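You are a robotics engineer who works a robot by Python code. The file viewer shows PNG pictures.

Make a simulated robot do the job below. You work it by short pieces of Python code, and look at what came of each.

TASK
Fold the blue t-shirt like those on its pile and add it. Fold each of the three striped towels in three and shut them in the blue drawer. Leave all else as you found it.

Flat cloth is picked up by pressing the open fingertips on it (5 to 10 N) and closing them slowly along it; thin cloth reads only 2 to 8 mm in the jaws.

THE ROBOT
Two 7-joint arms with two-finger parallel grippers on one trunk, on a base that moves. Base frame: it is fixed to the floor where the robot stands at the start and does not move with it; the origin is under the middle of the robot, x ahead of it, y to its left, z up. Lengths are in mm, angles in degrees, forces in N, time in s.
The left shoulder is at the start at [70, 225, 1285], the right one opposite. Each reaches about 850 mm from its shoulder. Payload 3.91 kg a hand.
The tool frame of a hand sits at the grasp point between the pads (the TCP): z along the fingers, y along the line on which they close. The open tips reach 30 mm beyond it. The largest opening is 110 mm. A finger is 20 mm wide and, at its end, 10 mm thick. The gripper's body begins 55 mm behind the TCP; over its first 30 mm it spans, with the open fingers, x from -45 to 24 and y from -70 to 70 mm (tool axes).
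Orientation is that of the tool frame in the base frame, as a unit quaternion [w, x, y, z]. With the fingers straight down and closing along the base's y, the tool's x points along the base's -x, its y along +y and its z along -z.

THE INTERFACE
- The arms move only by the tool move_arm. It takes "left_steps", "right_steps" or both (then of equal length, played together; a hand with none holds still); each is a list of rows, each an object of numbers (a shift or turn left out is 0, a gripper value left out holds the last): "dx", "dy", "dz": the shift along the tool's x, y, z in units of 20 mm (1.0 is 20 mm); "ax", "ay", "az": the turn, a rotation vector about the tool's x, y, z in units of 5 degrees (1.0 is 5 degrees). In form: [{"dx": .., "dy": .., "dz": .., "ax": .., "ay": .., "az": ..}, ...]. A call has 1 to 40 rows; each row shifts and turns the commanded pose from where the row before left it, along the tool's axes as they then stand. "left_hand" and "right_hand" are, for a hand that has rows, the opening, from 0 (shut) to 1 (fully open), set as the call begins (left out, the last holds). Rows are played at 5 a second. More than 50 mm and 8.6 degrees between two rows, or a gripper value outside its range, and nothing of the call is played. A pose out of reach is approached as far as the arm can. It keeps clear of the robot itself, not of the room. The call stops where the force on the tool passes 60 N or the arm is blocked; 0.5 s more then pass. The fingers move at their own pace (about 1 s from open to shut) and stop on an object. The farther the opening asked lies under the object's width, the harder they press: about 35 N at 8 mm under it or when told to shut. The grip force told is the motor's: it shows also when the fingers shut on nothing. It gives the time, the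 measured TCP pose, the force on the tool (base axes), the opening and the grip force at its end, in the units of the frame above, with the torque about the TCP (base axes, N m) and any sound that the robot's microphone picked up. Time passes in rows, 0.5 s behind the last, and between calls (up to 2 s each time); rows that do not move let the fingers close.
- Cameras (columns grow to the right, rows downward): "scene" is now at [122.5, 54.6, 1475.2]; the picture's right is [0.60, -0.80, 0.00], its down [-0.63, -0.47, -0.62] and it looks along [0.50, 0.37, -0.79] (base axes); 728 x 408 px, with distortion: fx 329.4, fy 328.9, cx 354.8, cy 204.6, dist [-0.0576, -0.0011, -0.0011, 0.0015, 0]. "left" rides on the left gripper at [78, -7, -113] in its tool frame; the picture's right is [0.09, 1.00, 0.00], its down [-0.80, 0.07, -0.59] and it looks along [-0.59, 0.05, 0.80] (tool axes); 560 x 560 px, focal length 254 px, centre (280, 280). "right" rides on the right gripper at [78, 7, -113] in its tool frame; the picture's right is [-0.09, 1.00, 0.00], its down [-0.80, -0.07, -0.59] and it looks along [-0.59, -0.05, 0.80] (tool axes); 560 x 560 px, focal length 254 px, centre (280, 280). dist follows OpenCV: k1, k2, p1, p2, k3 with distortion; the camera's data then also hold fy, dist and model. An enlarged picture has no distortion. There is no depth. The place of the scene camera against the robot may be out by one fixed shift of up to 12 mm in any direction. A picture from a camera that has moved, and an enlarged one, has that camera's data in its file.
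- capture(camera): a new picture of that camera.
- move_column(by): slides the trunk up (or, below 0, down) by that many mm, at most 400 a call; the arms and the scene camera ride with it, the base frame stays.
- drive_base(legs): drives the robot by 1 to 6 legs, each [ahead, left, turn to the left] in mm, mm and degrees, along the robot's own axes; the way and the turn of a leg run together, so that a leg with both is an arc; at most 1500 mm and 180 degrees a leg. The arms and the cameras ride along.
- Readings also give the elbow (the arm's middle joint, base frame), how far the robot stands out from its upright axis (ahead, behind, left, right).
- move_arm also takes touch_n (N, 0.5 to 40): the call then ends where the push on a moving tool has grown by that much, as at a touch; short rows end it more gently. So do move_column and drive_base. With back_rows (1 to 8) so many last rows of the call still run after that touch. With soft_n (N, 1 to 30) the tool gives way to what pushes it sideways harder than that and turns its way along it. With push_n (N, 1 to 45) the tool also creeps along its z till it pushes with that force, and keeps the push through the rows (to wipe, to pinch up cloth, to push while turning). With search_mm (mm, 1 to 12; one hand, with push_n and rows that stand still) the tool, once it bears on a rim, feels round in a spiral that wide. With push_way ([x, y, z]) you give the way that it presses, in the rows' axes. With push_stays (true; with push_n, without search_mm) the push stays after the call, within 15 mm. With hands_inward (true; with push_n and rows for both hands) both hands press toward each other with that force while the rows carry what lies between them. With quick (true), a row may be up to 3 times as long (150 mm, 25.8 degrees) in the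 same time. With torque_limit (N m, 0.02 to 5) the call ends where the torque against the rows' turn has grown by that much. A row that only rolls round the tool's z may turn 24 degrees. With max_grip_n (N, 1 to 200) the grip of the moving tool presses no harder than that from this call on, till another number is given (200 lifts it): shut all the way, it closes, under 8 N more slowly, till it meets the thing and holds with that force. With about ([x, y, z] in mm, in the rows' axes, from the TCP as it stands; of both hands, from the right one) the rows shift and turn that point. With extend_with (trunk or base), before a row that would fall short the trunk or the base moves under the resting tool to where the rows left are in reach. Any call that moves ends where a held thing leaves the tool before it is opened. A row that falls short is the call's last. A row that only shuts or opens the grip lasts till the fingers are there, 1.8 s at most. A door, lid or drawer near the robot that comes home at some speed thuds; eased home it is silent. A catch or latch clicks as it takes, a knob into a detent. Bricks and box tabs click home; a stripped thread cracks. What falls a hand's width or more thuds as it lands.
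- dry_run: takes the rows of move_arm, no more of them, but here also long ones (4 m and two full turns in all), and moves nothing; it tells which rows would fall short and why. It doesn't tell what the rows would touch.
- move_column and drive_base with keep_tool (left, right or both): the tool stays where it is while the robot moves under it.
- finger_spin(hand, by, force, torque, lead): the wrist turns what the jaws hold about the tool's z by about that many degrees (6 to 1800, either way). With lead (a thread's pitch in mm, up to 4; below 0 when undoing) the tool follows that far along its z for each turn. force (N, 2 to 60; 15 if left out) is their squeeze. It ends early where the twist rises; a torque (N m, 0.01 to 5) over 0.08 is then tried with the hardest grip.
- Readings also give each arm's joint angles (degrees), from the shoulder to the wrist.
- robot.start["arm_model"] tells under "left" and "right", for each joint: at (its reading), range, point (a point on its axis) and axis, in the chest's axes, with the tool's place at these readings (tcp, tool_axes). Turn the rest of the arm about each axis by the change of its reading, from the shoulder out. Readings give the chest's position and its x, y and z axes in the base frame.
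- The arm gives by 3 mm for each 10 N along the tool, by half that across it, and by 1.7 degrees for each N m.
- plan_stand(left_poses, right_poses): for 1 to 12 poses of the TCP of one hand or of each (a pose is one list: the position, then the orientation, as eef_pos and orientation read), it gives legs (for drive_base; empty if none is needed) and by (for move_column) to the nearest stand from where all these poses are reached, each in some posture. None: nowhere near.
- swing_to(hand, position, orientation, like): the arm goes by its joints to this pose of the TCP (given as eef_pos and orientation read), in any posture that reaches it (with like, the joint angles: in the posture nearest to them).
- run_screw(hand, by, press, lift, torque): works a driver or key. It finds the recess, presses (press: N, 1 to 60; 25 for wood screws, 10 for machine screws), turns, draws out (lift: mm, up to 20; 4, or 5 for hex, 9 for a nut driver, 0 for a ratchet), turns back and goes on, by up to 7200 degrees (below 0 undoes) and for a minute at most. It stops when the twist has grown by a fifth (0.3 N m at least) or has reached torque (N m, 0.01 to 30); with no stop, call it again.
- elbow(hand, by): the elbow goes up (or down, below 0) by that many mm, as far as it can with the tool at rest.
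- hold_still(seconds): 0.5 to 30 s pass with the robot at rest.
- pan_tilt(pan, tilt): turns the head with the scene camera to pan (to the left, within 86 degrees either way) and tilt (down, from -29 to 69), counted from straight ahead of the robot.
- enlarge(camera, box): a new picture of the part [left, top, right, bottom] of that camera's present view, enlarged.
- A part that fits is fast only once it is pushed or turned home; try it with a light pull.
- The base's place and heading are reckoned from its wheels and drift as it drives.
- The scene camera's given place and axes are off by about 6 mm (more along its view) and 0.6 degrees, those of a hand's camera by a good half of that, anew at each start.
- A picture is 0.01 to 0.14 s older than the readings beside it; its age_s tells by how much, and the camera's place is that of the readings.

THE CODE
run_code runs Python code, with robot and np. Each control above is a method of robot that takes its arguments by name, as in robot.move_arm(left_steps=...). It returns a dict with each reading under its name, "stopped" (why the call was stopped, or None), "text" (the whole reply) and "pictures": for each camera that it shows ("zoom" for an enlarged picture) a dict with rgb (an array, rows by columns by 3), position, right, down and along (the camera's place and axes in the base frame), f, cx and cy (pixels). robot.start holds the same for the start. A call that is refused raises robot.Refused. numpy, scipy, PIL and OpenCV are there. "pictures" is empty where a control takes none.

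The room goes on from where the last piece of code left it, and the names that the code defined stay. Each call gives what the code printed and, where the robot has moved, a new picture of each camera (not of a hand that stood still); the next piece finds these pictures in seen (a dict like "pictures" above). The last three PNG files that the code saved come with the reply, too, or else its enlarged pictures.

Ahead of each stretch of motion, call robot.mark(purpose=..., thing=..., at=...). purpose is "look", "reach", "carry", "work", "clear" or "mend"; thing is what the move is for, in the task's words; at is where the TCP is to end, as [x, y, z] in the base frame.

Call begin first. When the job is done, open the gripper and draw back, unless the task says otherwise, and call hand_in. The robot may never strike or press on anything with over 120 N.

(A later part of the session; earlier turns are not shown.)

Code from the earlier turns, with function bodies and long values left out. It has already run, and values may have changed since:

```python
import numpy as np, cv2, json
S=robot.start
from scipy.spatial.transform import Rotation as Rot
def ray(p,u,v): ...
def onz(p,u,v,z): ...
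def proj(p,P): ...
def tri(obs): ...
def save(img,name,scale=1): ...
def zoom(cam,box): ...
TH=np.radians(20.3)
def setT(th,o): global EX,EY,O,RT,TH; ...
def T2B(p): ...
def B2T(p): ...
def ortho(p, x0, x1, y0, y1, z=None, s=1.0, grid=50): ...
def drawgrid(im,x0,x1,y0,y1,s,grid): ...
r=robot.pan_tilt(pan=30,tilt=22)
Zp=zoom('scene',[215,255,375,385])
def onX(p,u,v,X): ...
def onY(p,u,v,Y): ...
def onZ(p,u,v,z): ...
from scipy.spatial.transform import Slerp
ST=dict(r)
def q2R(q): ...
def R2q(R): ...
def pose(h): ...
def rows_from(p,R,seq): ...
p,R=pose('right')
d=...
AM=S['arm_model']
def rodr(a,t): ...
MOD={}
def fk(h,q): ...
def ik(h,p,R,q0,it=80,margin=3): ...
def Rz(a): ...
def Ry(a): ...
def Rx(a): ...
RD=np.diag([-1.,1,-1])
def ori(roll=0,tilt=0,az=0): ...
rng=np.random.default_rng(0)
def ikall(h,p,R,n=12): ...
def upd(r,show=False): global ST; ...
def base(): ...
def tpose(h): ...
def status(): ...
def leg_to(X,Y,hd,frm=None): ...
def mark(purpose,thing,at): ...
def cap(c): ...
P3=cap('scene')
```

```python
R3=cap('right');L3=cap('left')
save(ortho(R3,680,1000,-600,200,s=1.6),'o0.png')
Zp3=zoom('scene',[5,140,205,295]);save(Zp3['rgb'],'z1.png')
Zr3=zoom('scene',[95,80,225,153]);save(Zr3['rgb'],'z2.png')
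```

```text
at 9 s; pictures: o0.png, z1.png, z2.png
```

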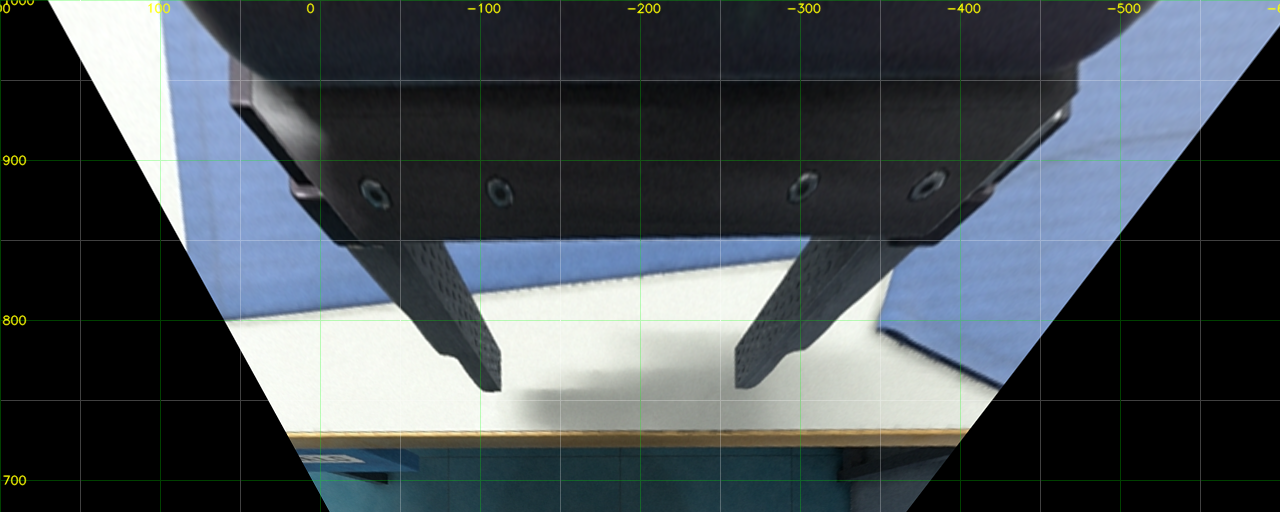

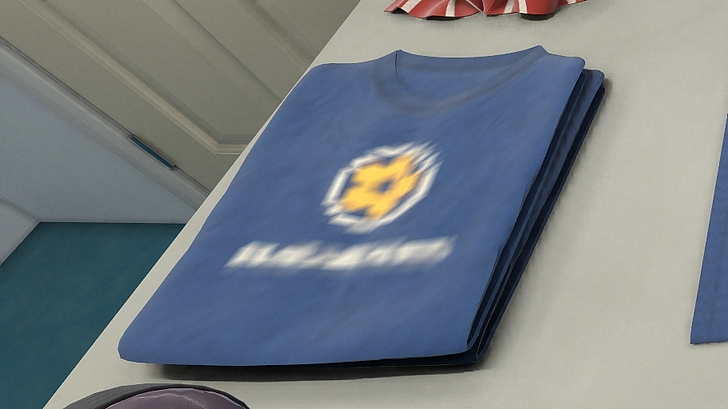

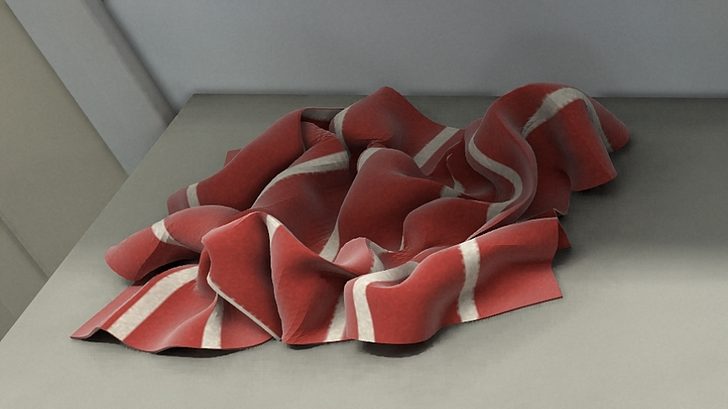

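```python
def shifted(p,d):
    q=dict(p);q['position']=np.array(p['position'])+RT@np.array(d,float);return q
Zs=shifted(Zp,[-10,10,0])
pp={}
for n,a,b in [('colL',(325,67),(400,51)),('colR',(444,74),(540,46)),('NL',(133,275),(119,352)),('NR',(427,315),(468,350)),('FR',(489,87),(584,60)),('FL',(264,70),(315,66)),('logo',(331,170),(380,187))]:
    X,e=tri([(Zs,*a),(Zp3,*b)]);pp[n]=B2T(X);print(n,pp[n],e)
print(np.linalg.norm(pp['NL']-pp['NR']),np.linalg.norm(pp['FL']-pp['FR']),np.linalg.norm((pp['colL']+pp['colR']-pp['NL']-pp['NR'])/2))
sh={n:onZ(P3,*uv,793) for n,uv in dict(hemN=(224,275.5),hemF=(249,121),armN=(428,260),cufN=(424,281.5),tipN=(505,317),shN=(525,236),colN=(527,188),colF=(503.5,145),armF=(390,112),cufF=(382,101.5)).items()}
hm=(sh['hemN']+sh['hemF'])/2;cm=(sh['colN']+sh['colF'])/2
es=(cm-hm)/np.linalg.norm(cm-hm);ew=np.array([-es[1],es[0],0])
for n,v in sh.items(): print(n,v,'s,w',round((v-hm)@es),round((v-hm)@ew))
print(hm,es.round(3).tolist(),np.degrees(np.arctan2(es[0],-es[1])))
```

```text
colL [1127.6  466.8  808.8] [1.1, 1.1]
colR [1137.   315.7  809.9] [1.1, 1.1]
NL [767.  508.  822.3] [0.9, 0.9]
NR [774.4 231.3 817.9] [2.1, 2.1]
FR [1104.6  251.   821.4] [1.0, 1.0]
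FL [1088.   527.9  824. ] [1.0, 1.0]
logo [933.8 382.  822. ] [1.2, 1.2]
276.8388369692438 277.42042080129914 362.3861836877859
hemN [798.5  66.5 793. ] s,w 1 -254
hemF [1304.1  122.9  793. ] s,w -1 254
armN [ 843.1 -359.3  793. ] s,w 429 -256
cufN [ 793.6 -345.3  793. ] s,w 409 -304
tipN [ 720.7 -493.8  793. ] s,w 549 -393
shN [ 906.1 -587.3  793. ] s,w 662 -219
colN [1050.3 -636.1  793. ] s,w 726 -81
colF [1210.6 -618.2  793. ] s,w 726 81
armF [1353.6 -304.1  793. ] s,w 429 257
cufF [1408.  -281.4  793. ] s,w 413 314
[1051.3   94.7  793. ] [0.109, -0.994, 0.0] 6.2595242190802365
at 9 s; pictures: none, as the robot has not moved
```

```python
from scipy.interpolate import PchipInterpolator
def spline(h,wps,n,ease=True):
    """wps: list of (p,R) in table frame; n poses along a smooth curve from the present pose"""
    p,R=tpose(h)
    Ps=np.array([p]+[np.array(w[0],float) for w in wps]);Rs=[R]+[w[1] for w in wps]
    d=np.linalg.norm(np.diff(Ps,axis=0),axis=1)
    a=np.array([np.degrees(Rot.from_matrix(Rs[i].T@Rs[i+1]).magnitude()) for i in range(len(d))])
    t=np.r_[0,np.cumsum(np.maximum(np.maximum(d,a*5.5),1e-3))]
    f=PchipInterpolator(t,Ps);sl=Slerp(t,Rot.from_matrix(np.array(Rs)))
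    if n is None: return t[-1]
    u=np.arange(1,n+1)/n
    if ease: u=0.6*u+0.4*(0.5-0.5*np.cos(np.pi*u))
    tt=np.clip(u*t[-1],0,t[-1])
    return [(f(x),sl(x).as_matrix()) for x in tt]
def mkrows(h,seq):
    p,R=tpose(h);return rows_from(p,R,seq)
def play(L=None,R=None,lg=None,rg=None,dry=False,force=False,show=True,**kw):
    a={}
    if L is not None:a['left_steps']=mkrows('left',L)
    if R is not None:a['right_steps']=mkrows('right',R)
    d=robot.dry_run(**a)
    ok='every row is in reach' in d['text']
    if dry or (not ok and not force):
        print('DRY:',d['text'][:900]);
        if not dry: raise RuntimeError('not in reach')
        return ok
    if lg is not None:a['left_hand']=lg
    if rg is not None:a['right_hand']=rg
    return upd(robot.move_arm(**a,**kw),show)
def go(L=None,R=None,step=34,n=None,ease=True,**kw):
    if n is None:
        ln=max(spline(h,w,None) for h,w in(('left',L),('right',R)) if w is not None)
        n=int(min(40,max(2,np.ceil(ln/step))))
    return play(spline('left',L,n,ease) if L is not None else None,spline('right',R,n,ease) if R is not None else None,**kw)
def SW(s,w,z): 
    v=hm+s*es+w*ew;return np.array([v[0],v[1],z])
Rp=ori(6.3,15,6.3)
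def tcp_for(tip,R): return np.array(tip,float)-30*R[:,2]
gl=SW(39,-243,793);gr=SW(533,-352,793)
print(gl,gr)
Lw=[([620,140,870],ori(2,4,6)),(tcp_for(gl+[-30,15,70],Rp),Rp),(tcp_for(gl+[0,0,22],Rp),Rp)]
Rw=[(tcp_for(gr+[0,60,60],Rp),Rp),(tcp_for(gr+[0,0,22],Rp),Rp)]
go(Lw,Rw,dry=True)
mark('reach','blue t-shirt',tcp_for(gl,Rp))
go(Lw,Rw,lg=0.46,rg=0.46)
```

```text
[814.   29.4 793. ] [ 759.5 -473.5  793. ]
DRY: right hand would fall short: row 4, 5, 6, 7, 8, 9, 10 (row 4: the arm would meet the robot's body; short by 24.0 mm and 2.0 degrees; another posture of the arm reaches the last pose; with extend_with the robot looks for a place from which the rows are in reach)
DRY: right hand would fall short: row 4, 5, 6, 7, 8, 9, 10 (row 4: the arm would meet the robot's body; short by 24.0 mm and 2.0 degrees; another posture of the arm reaches the last pose; with extend_with the robot looks for a place from which the rows are in reach)
Traceback (most recent call last):
  File "code13", line 46, in <module>
    go(Lw,Rw,lg=0.46,rg=0.46)
    ~~^^^^^^^^^^^^^^^^^^^^^^^
  File "code13", line 35, in go
    return play(spline('left',L,n,ease) if L is not None else None,spline('right',R,n,ease) if R is not None else None,**kw)
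  File "code13", line 26, in play
    if not dry: raise RuntimeError('not in reach')
                ^^^^^^^^^^^^^^^^^^^^^^^^^^^^^^^^^^
RuntimeError: not in reach
at 9 s; pictures: scene
```

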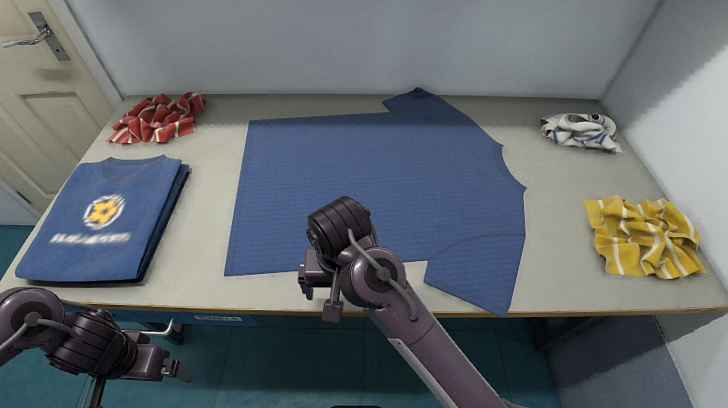

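```python
mark('reach','blue t-shirt',tcp_for(gr,Rp))
upd(robot.elbow(hand='right',by=170),True)
go(Lw,Rw,dry=True)
```

```text
right hand out of reach, approached as far as the arm can: row 1
t 9.5 base(T) [ 366.1 -213.1    0.7] chest z 1224.5 head [0.1, 52.0]
  left [607.4 160.1 778.7] z [-0.0, -0.0, -1.0] x [-1.0, -0.02, 0.0] w 110.0 gf 0.0 F [1.9 0.6 2.4] q [-46, 67, 14, 122, -69, -31, 104] elb [ 364.  291. 1133.]
  right [ 741.6 -181.6  865.1] z [-0.0, -0.0, -1.0] x [-1.0, -0.01, 0.0] w 110.0 gf 0.1 F [-1.9 -1.4  0.2] q [6, -3, -41, 107, 5, -114, 37] elb [ 488. -408.  929.]
DRY: right hand would fall short: row 4, 5, 6, 7, 8, 9, 10 (row 4: the arm would meet the robot's body; short by 24.0 mm and 2.0 degrees; another posture of the arm reaches the last pose; with extend_with the robot looks for a place from which the rows are in reach)
at 10 s; pictures: scene
```

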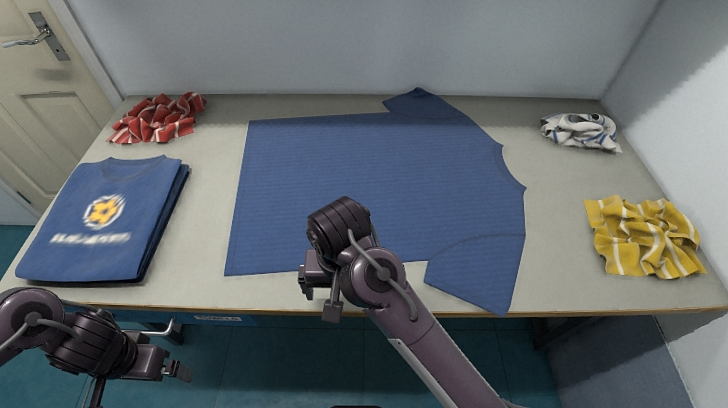

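```python
def chest(b=None,z=None):
    if b is None:
        return B2T(ST['chest position']),RT.T@np.array(ST['chest axes']).T
    return np.array([b[0],b[1],z]),Rz(b[2])
def toC(p,R,c=None):
    c=c or chest();return c[1].T@(np.array(p,float)-c[0]),c[1].T@R
def marg(h,q):
    rg=MOD[h]['rg'];return np.min(np.minimum(q-rg[:,0],rg[:,1]-q))
def postures(h,p,R,c=None,n=30):
    s=ikall(h,*toC(p,R,c),n);return sorted(s,key=lambda q:q[1])
def swingpath(h,q1):
    q0=np.array(ST[h+'_joint angles']);c=chest();out=[]
    for u in np.linspace(0,1,11):
        p,R,pts,_=fk(h,q0+(q1-q0)*u);out.append(np.r_[c[0]+c[1]@(p+30*R[:,2]),c[0]+c[1]@pts[3]])
    return np.array(out)
ph=tcp_for(gr+[0,0,70],Rp)
for q in postures('right',ph,Rp): print(q,round(marg('right',q)),fk('right',q)[2][3].round())
```

```text
[ -10.4  -20.    21.9  132.4  -27.2 -103.4   -7.1] 3 [  35. -131. -283.]
[ -10.4  -20.    21.9  132.4  -27.2 -103.4   -7.1] 3 [  35. -131. -283.]
[ -10.4  -20.    21.9  132.4  -27.1 -103.4   -7.2] 3 [  35. -131. -283.]
[ -10.9  -19.2   21.1  132.5  -25.2 -103.3   -8. ] 4 [  32. -135. -284.]
[ -15.7    1.9    3.3  132.6   21.3 -103.   -27.9] 11 [   6. -238. -294.]
[  -9.5   25.9  -14.8  129.8   66.8 -109.   -45.6] 6 [  42. -353. -272.]
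[  -8.2   28.5  -17.1  129.4   71.2 -110.1  -47. ] 5 [  49. -365. -267.]
[ 31.3  70.6 -42.3 128.4 -81.  -28.9 130.2] 3 [ 138. -506.  -89.]
[ 31.7  70.7 -42.7 128.3 -81.  -28.9 130.3] 3 [ 139. -506.  -88.]
[ 33.7  71.3 -45.1 128.4 -80.2 -28.5 130.6] 4 [ 140. -507.  -84.]
[ 34.4  71.5 -46.  128.5 -79.9 -28.3 130.6] 4 [ 140. -507.  -82.]
[ 36.3  72.  -48.2 128.5 -79.2 -28.  130.8] 5 [ 141. -508.  -79.]
[ 37.3  72.3 -49.4 128.6 -78.8 -27.9 130.9] 5 [ 142. -509.  -77.]
[  88.2   75.3 -105.8  129.9  -65.8  -22.4  134.7] 14 [ 162. -513.   -9.]
[  83.6   75.6 -100.8  129.8  -66.9  -22.9  134.3] 14 [ 160. -513.  -15.]
[ 78.7  75.8 -95.4 129.7 -68.  -23.3 134. ] 14 [ 158. -513.  -21.]
[-63.  110.7  41.3 130.7 -56.2 -19.  138. ] 3 [ 179. -504.   40.]
[-49.5 120.2  23.6 131.5 -45.9 -15.9 141.9] 13 [ 199. -483.   88.]
at 10 s; pictures: none, as the robot has not moved
```

```python
mark('reach','blue t-shirt',tcp_for(gl,Rp))
upd(robot.move_column(by=80),True)
XA=935.
def dryw(L=None,R=None):
    a={}
    if L is not None:a['left_steps']=mkrows('left',L)
    if R is not None:a['right_steps']=mkrows('right',R)
    t=robot.dry_run(**a)['text'];print('DRY:',t[:1200]);return 'every row' in t
def tp(x,y,z,tilt,roll=0,az=0):
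    R=ori(roll,tilt,az);return (tcp_for([x,y,z],R),R)
Ls=[(tcp_for(gl+[-30,15,70],Rp),Rp),(tcp_for(gl,Rp),Rp),tp(XA-243,40,800,10),tp(XA-138,40,890,0),tp(XA-35,40,805,-15)]
Rs=[(tcp_for(gr+[0,60,60],Rp),Rp),(tcp_for(gr,Rp),Rp),tp(XA-352,-466,800,10),tp(XA-138,-466,990,0),tp(XA+75,-466,805,0)]
dryw(Ls,Rs)
```

```text
t 11.1 base(T) [ 366.1 -213.1    0.7] chest z 1304.2 head [0.1, 52.0]
  left [608.  160.2 858.2] z [-0.0, -0.0, -1.0] x [-1.0, -0.02, 0.0] w 110.0 gf 0.0 F [ 1.1 -0.7  1.7] q [-45, 67, 14, 122, -69, -31, 104] elb [ 364.  291. 1212.]
  right [ 741.8 -181.6  944.1] z [-0.0, -0.0, -1.0] x [-1.0, -0.01, 0.0] w 110.0 gf 0.0 F [-0.8  0.7  0.5] q [6, -3, -41, 107, 5, -114, 37] elb [ 488. -408. 1009.]
DRY: right hand would fall short: row 4 (row 4: the arm would meet the robot's body; short by 266.0 mm and 9.0 degrees; another posture of the arm reaches the last pose; with extend_with the robot looks for a place from which the rows are in reach)
at 11 s; pictures: scene, right, left
```

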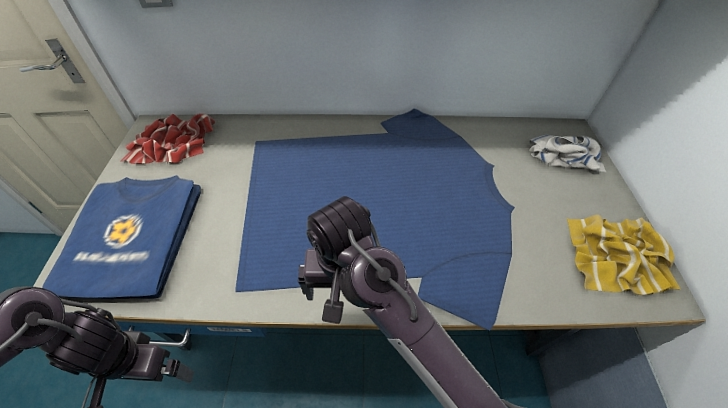

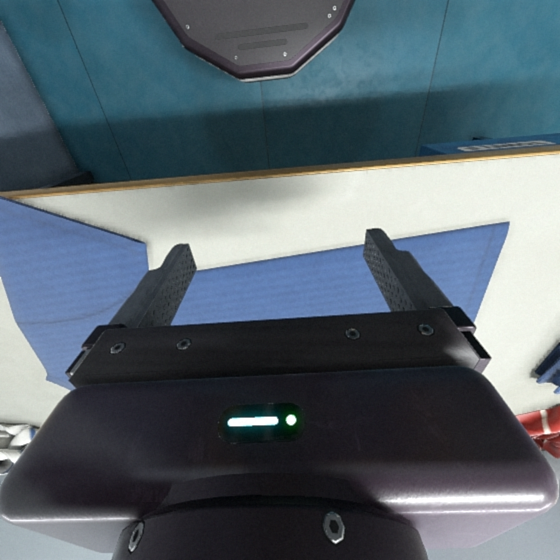

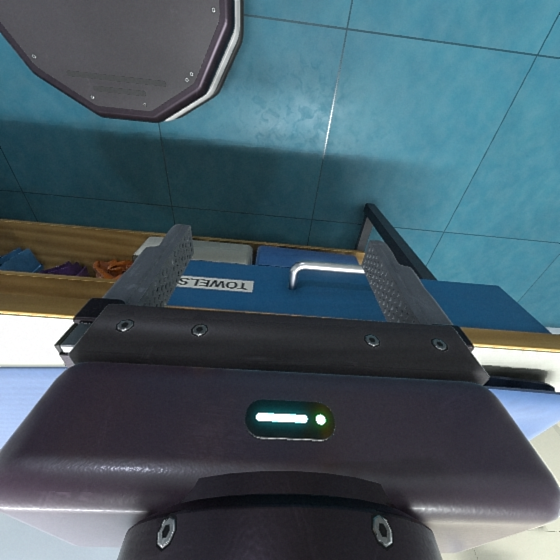

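```python
ph=tcp_for(gr+[0,0,85],Rp)
q1,e=ik('right',*toC(ph,Rp),[20,70,-35,125,-72,-30,125]);print(q1,e)
print(swingpath('right',q1))
def swing(h,p,R,like=None):
    a=dict(hand=h,position=[float(v) for v in T2B(p)],orientation=R2q(RT@R))
    if like is not None:a['like']=[float(v) for v in like]
    return upd(robot.swing_to(**a),True)
```

```text
[ 17.9  66.8 -39.5 121.4 -69.7 -37.1 117.8] 0.02720003862275745
[[ 739.8 -183.7  914.9  487.8 -407.7 1008.9]
 [ 776.2 -215.2  903.5  494.5 -444.2 1008.7]
 [ 806.8 -242.9  898.3  500.6 -480.5 1013.1]
 [ 830.1 -267.   896.4  505.7 -516.1 1021.9]
 [ 845.1 -288.6  895.3  509.7 -550.6 1034.9]
 [ 851.3 -309.8  893.2  512.3 -583.5 1052. ]
 [ 848.7 -332.6  889.3  513.4 -614.1 1072.8]
 [ 837.6 -359.3  884.1  512.7 -642.1 1097. ]
 [ 818.5 -391.4  879.   510.1 -667.1 1124.2]
 [ 792.2 -429.6  876.   505.6 -688.7 1153.9]
 [ 759.5 -473.5  878.   499.1 -706.6 1185.6]]
at 11 s; pictures: none, as the robot has not moved
```

```python
mark('reach','blue t-shirt',tcp_for(gr,Rp))
swing('right',ph,Rp,q1)
Lw=[(tcp_for(gl+[-50,25,65],Rp),Rp),(tcp_for(gl+[0,0,18],Rp),Rp)]
Rw=[(tcp_for(gr+[0,0,18],Rp),Rp)]
Rs=[(tcp_for(gr+[0,0,60],Rp),Rp)]+Rs[1:]
dryw(Ls,Rs)
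go(Lw,Rw,lg=0.46,rg=0.46)
```

```text
t 14.6 base(T) [ 366.2 -213.1    0.7] chest z 1304.9 head [0.1, 52.0]
  left [607.8 159.3 858.8] z [-0.0, -0.0, -1.0] x [-1.0, -0.02, 0.0] w 110.0 gf 0.1 F [0.6 0.4 2. ] q [-45, 67, 14, 122, -69, -31, 104] elb [ 364.  291. 1213.]
  right [ 751.8 -473.6  907. ] z [0.26, 0.03, -0.97] x [-0.96, -0.11, -0.26] w 110.0 gf 0.0 F [ 0.8 -0.2 -1.3] q [17, 67, -39, 122, -70, -38, 118] elb [ 496. -707. 1186.]
DRY: every row is in reach
left joints allow a turn about the tool's z of: [310.0, -220.0]|right joints allow a turn about the tool's z of: [180.0, -290.0]
t 17.4 base(T) [ 366.2 -213.1    0.7] chest z 1304.1 head [0.1, 52.0]
  left [804.5  28.4 840.4] z [0.25, 0.03, -0.97] x [-0.96, -0.1, -0.26] w 50.2 gf 0.1 F [ 2.2 -0.2  2.3] q [20, 48, -41, 102, -67, -49, 115] elb [ 517.  227. 1110.]
  right [ 751.3 -475.3  840. ] z [0.25, 0.03, -0.97] x [-0.96, -0.11, -0.26] w 50.4 gf 0.0 F [-0.7  0.9 -0.2] q [12, 64, -43, 114, -54, -41, 104] elb [ 488. -699. 1164.]
at 17 s; pictures: scene, right, left
```

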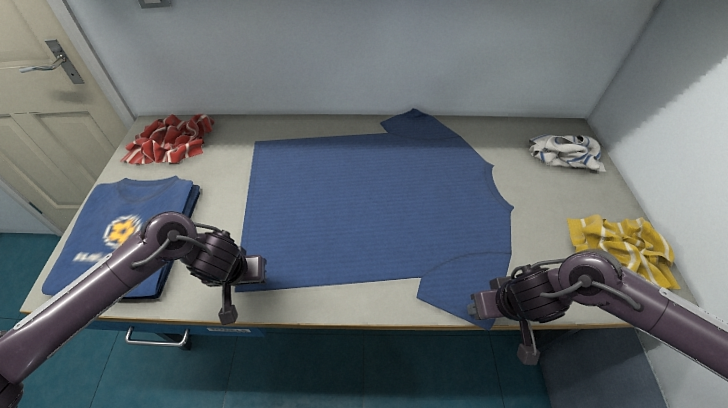

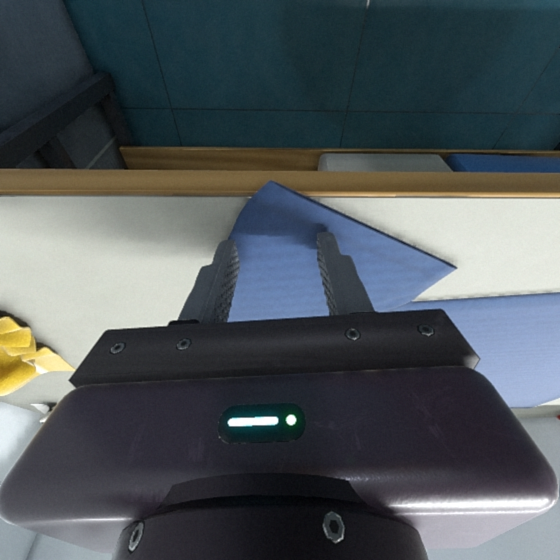

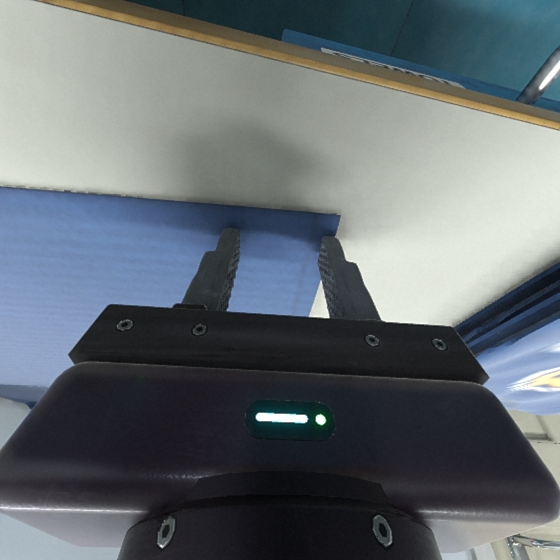

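```python
def tip(h):
    p,R=tpose(h);return p+30*R[:,2]
def foot(im,x1,y1,s,c,R,w,col=(255,0,0)):
    y=R[:,1].copy();y[2]=0;y/=np.linalg.norm(y);x=np.array([y[1],-y[0],0])
    for sg in(1,-1):
        pts=[np.array(c,float)+sg*y*a+x*b for a,b in((w/2,-10),(w/2,10),(w/2+10,10),(w/2+10,-10))]
        cv2.polylines(im,[np.array([[(y1-q[1])*s,(x1-q[0])*s] for q in pts]).round().astype(np.int32)],True,col,1,cv2.LINE_AA)
    return im
def local(p,c,half=100,s=3,z=None,R=None,w=50):
    x0,x1,y0,y1=c[0]-half,c[0]+half,c[1]-half,c[1]+half
    im=ortho(p,x0,x1,y0,y1,z=z,s=s,grid=50)
    if R is not None: foot(im,x1,y1,s,c,R,w)
    return im[:int(2*half*s),:int(2*half*s)]
save(np.hstack([local(seen['left'],gl,z=793,R=Rp),local(seen['right'],gr,z=793,R=Rp)]),'o0.png')
```

```text
at 17 s; pictures: o0.png
```

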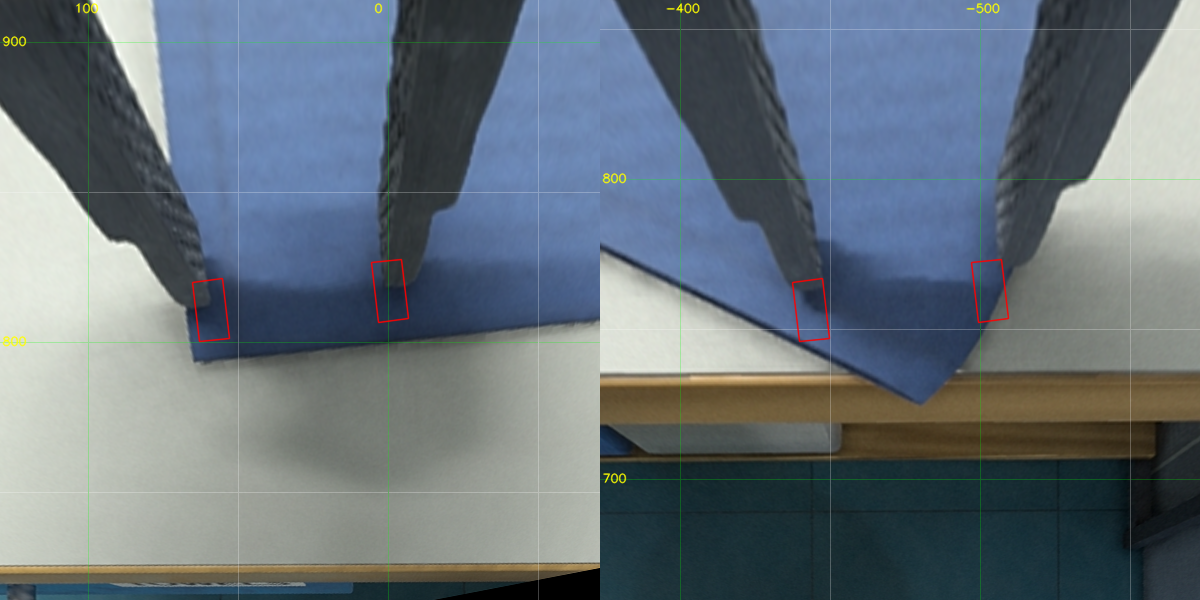

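```python
gl=gl+[-2,-2,0];gr=gr+[5,3,0]
def still(n): return [dict(dx=0.)]*n
def down_way(h): return [float(v) for v in tpose(h)[1].T@np.array([0,0,-1.])]
mark('reach','blue t-shirt',tcp_for(gl,Rp))
a=dict(left_steps=mkrows('left',spline('left',[(tcp_for(gl+[0,0,5],Rp),Rp)],2))+still(7),right_steps=mkrows('right',spline('right',[(tcp_for(gr+[0,0,5],Rp),Rp)],2))+still(7))
upd(robot.move_arm(left_steps=a['left_steps'][:2],right_steps=a['right_steps'][:2]),True)
upd(robot.move_arm(left_steps=still(6),right_steps=still(6),push_n=7,push_way=down_way('left')),True)
print(tip('left'),tip('right'))
```

```text
left joints allow a turn about the tool's z of: [310.0, -210.0]|right joints allow a turn about the tool's z of: [180.0, -290.0]
t 18.3 base(T) [ 366.  -213.1    0.6] chest z 1304.6 head [0.1, 52.0]
  left [804.6  27.7 833.2] z [0.26, 0.04, -0.96] x [-0.96, -0.11, -0.27] w 50.2 gf 0.0 F [-0.   2.5 16. ] q [20, 47, -42, 100, -64, -50, 113] elb [ 517.  224. 1107.]
  right [ 755.5 -472.5  833.4] z [0.26, 0.03, -0.97] x [-0.96, -0.11, -0.26] w 50.1 gf 0.0 F [-6.8 -3.2 17.3] q [12, 61, -44, 111, -54, -41, 102] elb [ 491. -693. 1156.]
left joints allow a turn about the tool's z of: [310.0, -210.0]|right joints allow a turn about the tool's z of: [180.0, -290.0]
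t 19.6 base(T) [ 366.2 -213.1    0.6] chest z 1304.1 head [0.1, 52.0]
  left [804.7  27.3 833.5] z [0.26, 0.03, -0.97] x [-0.96, -0.11, -0.26] w 50.2 gf 0.1 F [-0.1  0.1  6.5] q [20, 47, -42, 101, -65, -50, 114] elb [ 516.  225. 1107.]
  right [ 757.5 -471.4  833.6] z [0.26, 0.03, -0.97] x [-0.96, -0.1, -0.26] w 50.2 gf 0.1 F [-3.  -0.4  7.2] q [12, 62, -44, 111, -54, -41, 103] elb [ 491. -693. 1156.]
[812.5  28.4 804.5] [ 765.2 -470.5  804.6]
at 20 s; pictures: scene, right, left
```

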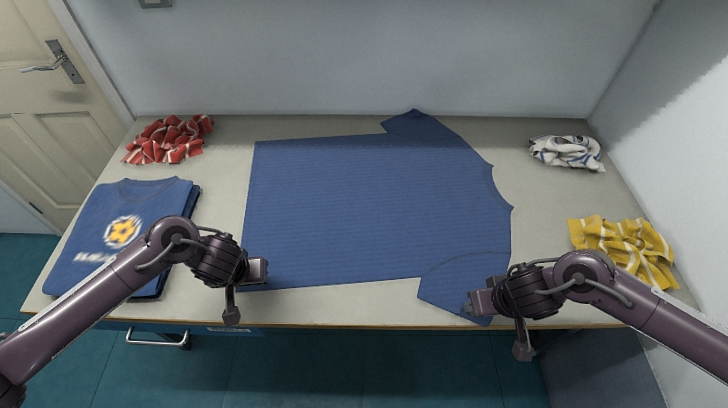

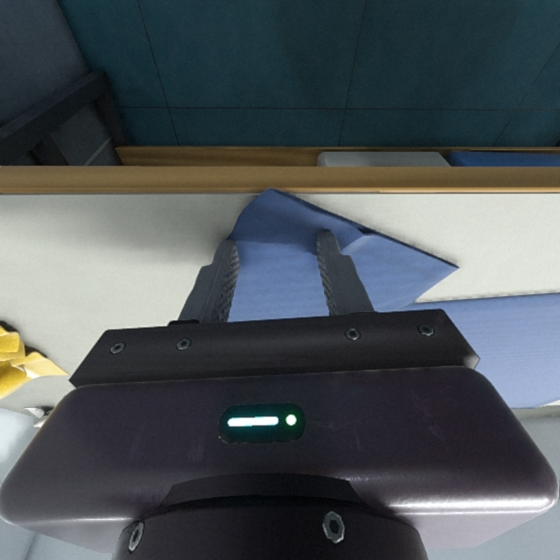

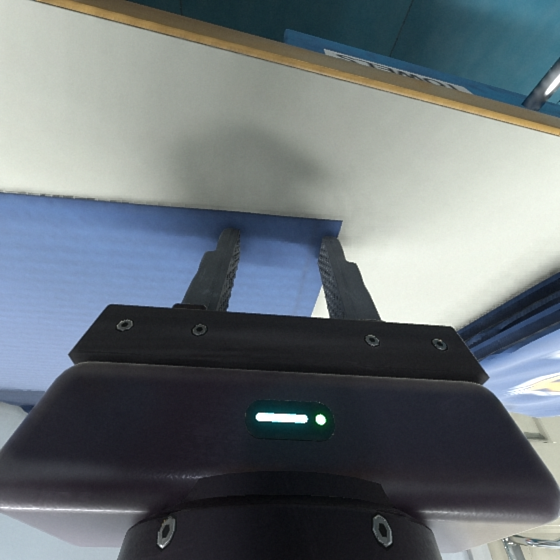

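```python
for h in('left','right'):
    p,R=pose(h)
    print(h,proj(seen[h],[p+R@np.array([10,y,30.]) for y in(-35,-25,25,35)]).round(1).tolist())
upd(robot.move_arm(left_steps=still(9),right_steps=still(9),left_hand=0,right_hand=0,push_n=7,push_way=down_way('left'),max_grip_n=35),True)
print(tip('left'),tip('right'))
a=zoom('left',[190,170,370,350]);b=zoom('right',[190,170,370,350]);save(np.hstack([a['rgb'],b['rgb']]),'z.png')
```

```text
left [[223.6, 228.0], [240.2, 229.3], [321.6, 235.8], [337.6, 237.1]]
right [[221.7, 235.5], [237.5, 234.2], [318.1, 227.5], [334.6, 226.2]]
left joints allow a turn about the tool's z of: [310.0, -210.0]|right joints allow a turn about the tool's z of: [180.0, -290.0]
t 26.4 base(T) [ 366.2 -213.1    0.7] chest z 1304.1 head [0.1, 52.0]
  left [804.7  27.1 833.5] z [0.26, 0.03, -0.96] x [-0.96, -0.11, -0.26] w 5.0 gf 10.6 F [ 1.1 -0.3  6. ] q [19, 47, -41, 101, -65, -50, 113] elb [ 516.  224. 1107.]
  right [ 757.8 -469.9  833.7] z [0.27, 0.03, -0.96] x [-0.96, -0.1, -0.27] w 4.3 gf 10.4 F [-1.1  2.7  8.2] q [12, 62, -44, 112, -53, -41, 102] elb [ 490. -693. 1156.]
[812.5  28.1 804.6] [ 765.8 -469.   804.8]
at 26 s; pictures: scene, right, left, z.png
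```

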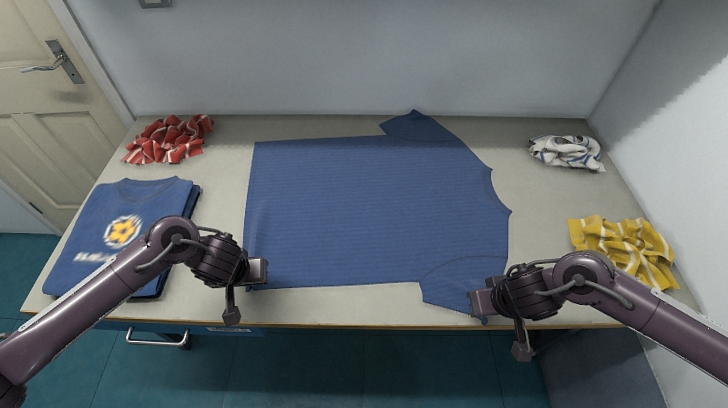

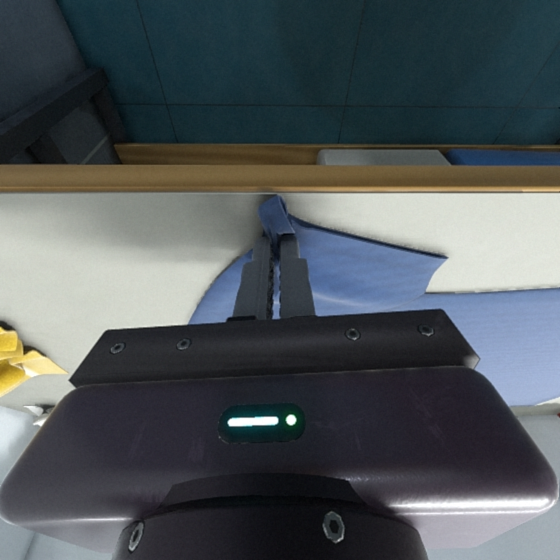

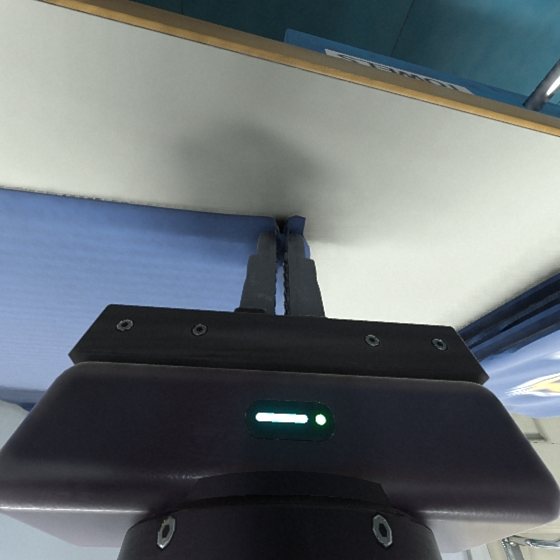

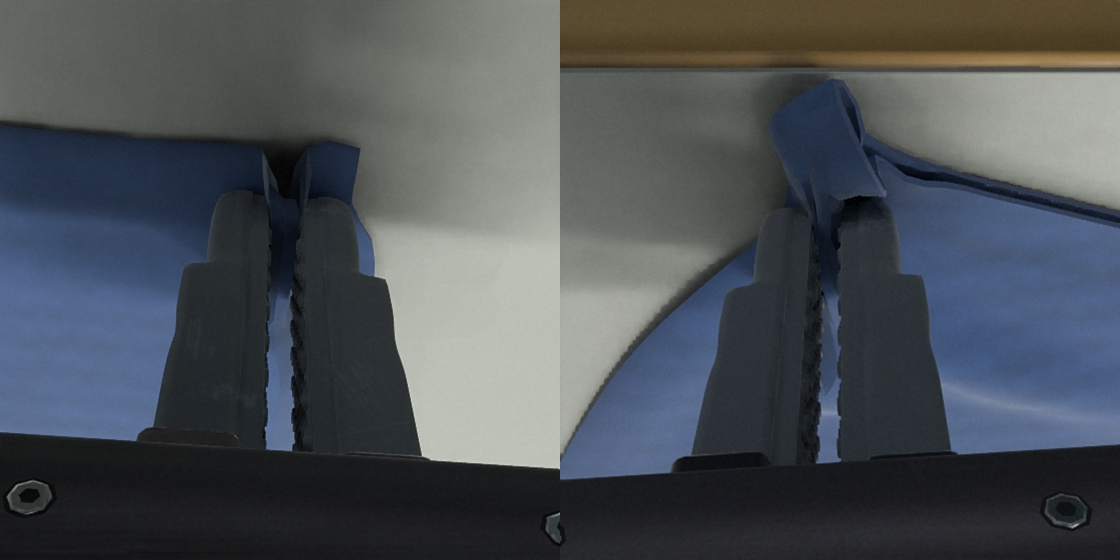

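```python
ZT=800.
def topview(x0=650,x1=1550,y0=-750,y1=250,s=1.2,z=802,name='o0.png',p=None):
    p=p or cap('scene');im=ortho(p,x0,x1,y0,y1,z=z,s=s);save(im,name);return p
P4=topview()
```

```text
at 26 s; pictures: o0.png
```

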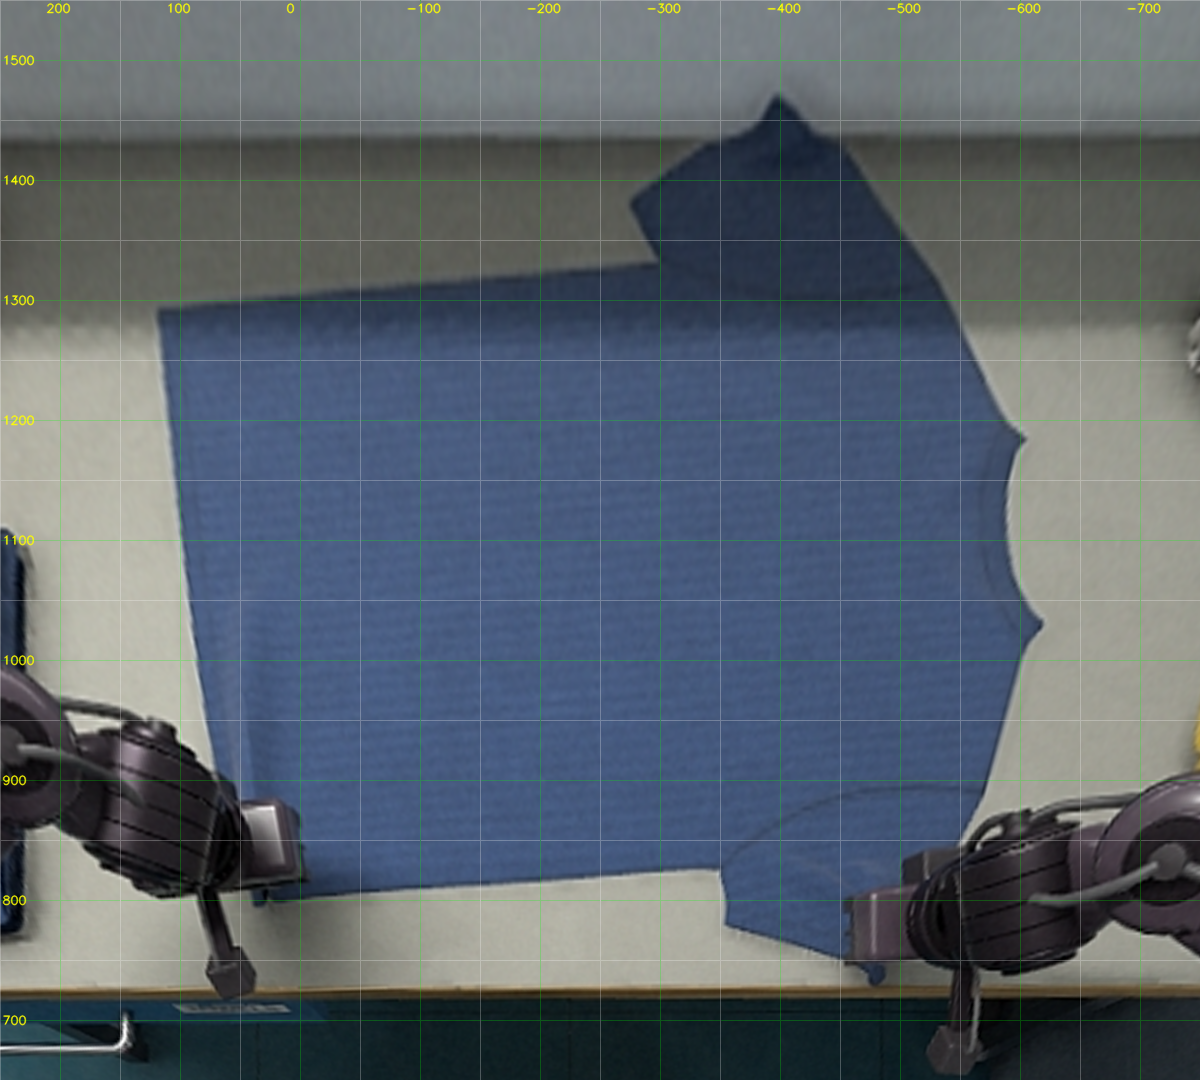

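```python
XA=930.
mark('work','blue t-shirt',tp(692,37,814,12)[0])
go([tp(800,28,813,15,5,5),tp(692,37,814,12)],[tp(748,-462,813,15,5,5),tp(590,-435,814,12)],n=11)
P4=topview(550,1450)
```

```text
left joints allow a turn about the tool's z of: [290.0, -200.0]|right joints allow a turn about the tool's z of: [190.0, -290.0]
t 29.2 base(T) [ 366.2 -213.1    0.7] chest z 1304.1 head [0.1, 52.0]
  left [685.4  36.8 841. ] z [0.21, 0.0, -0.98] x [-0.98, 0.0, -0.21] w 4.8 gf 9.7 F [1.3 0.1 0.1] q [4, 63, -41, 121, -58, -47, 114] elb [ 455.  275. 1158.]
  right [ 583.6 -436.3  841.8] z [0.2, 0.0, -0.98] x [-0.98, -0.0, -0.2] w 4.2 gf 9.9 F [ 1.2 -0.7 -1.2] q [-8, 75, -53, 134, -30, -56, 107] elb [ 443. -722. 1209.]
at 29 s; pictures: scene, right, left, o0.png
```

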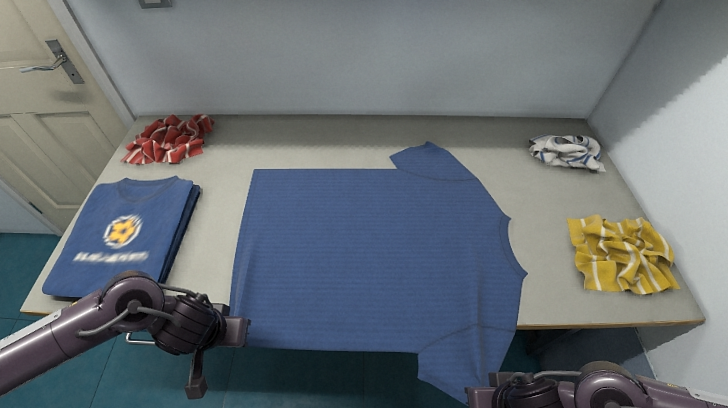

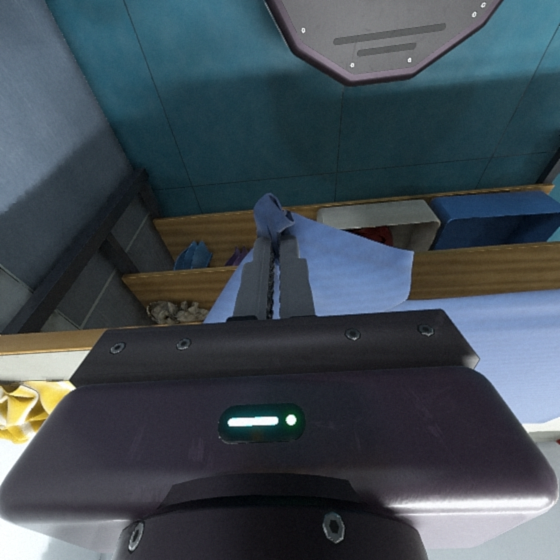

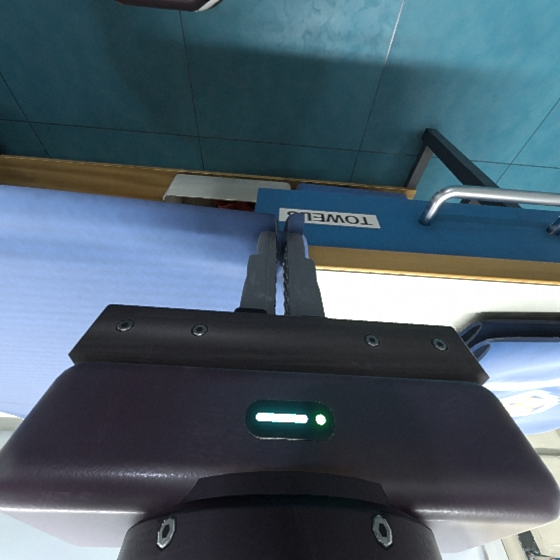

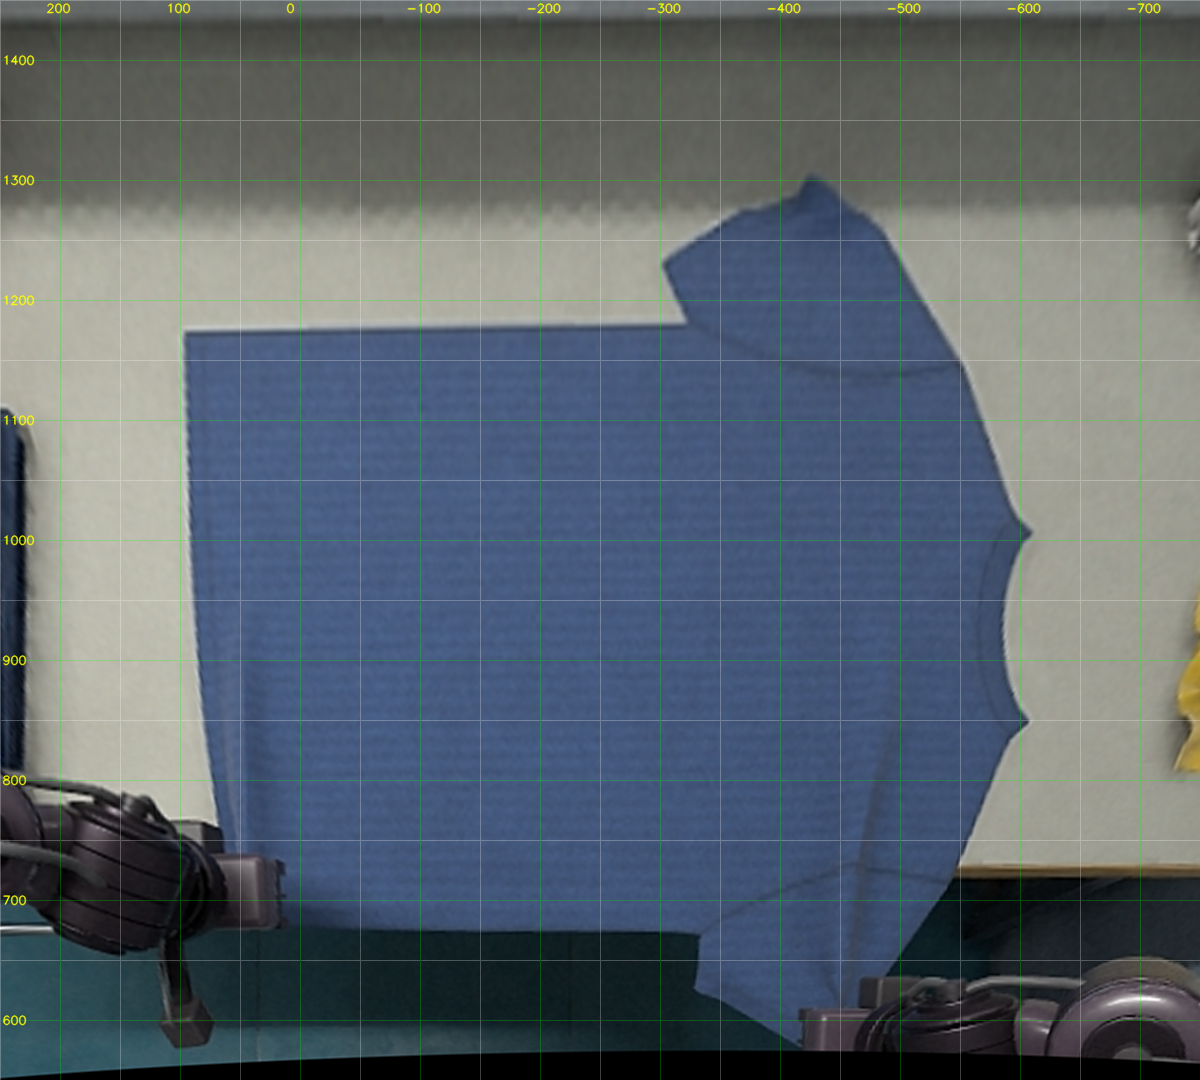

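```python
def arc(p0,p1,H,t0,t1,n,u0=0,u1=1,roll=0,az=0,roll1=None):
    """tip path from p0 to p1 over height H; tilt from t0 to t1"""
    out=[];p0=np.array(p0,float);p1=np.array(p1,float)
    for k in range(1,n+1):
        u=k/n;u=0.7*u+0.3*(0.5-0.5*np.cos(np.pi*u));u=u0+(u1-u0)*u
        a=0.65*(0.5-0.5*np.cos(np.pi*u))+0.35*u
        p=p0+(p1-p0)*a+[0,0,H*np.sin(np.pi*u)]
        rr=roll if roll1 is None else roll+(roll1-roll)*u
        out.append(tp(*p,t0+(t1-t0)*u,rr,az))
    return out
L0=tip('left');R0=tip('right')
L1=[872,40,818];R1=[978,-437,820]
La=arc(L0,L1,78,12,-25,24,0,0.9);Ra=arc(R0,R1,170,12,-8,24,0,0.9)
play(La,Ra,dry=True)
mark('work','blue t-shirt',La[-1][0])
play(La,Ra)
print(tip('left'),tip('right'))
P4=topview(650,1400)
```

```text
DRY: every row is in reach
left joints allow a turn about the tool's z of: [300.0, -60.0]|right joints allow a turn about the tool's z of: [60.0, -310.0]
t 35.2 base(T) [ 366.2 -213.1    0.7] chest z 1304.5 head [0.1, 52.0]
  left [873.7  40.6 870.1] z [-0.36, -0.0, -0.93] x [-0.93, -0.0, 0.36] w 4.8 gf 9.6 F [ 1.2 -0.5  2.9] q [81, 21, -117, 50, -80, 22, 117] elb [ 713.  111. 1251.]
  right [ 962.4 -435.8  902.2] z [-0.1, -0.0, -1.0] x [-1.0, -0.0, 0.1] w 4.2 gf 9.8 F [-1.7  1.5  1.9] q [88, 20, -123, 52, -67, 22, 126] elb [ 729. -519. 1286.]
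[862.8  40.5 842.1] [ 959.4 -435.9  872.3]
at 35 s; pictures: scene, right, left, o0.png
```

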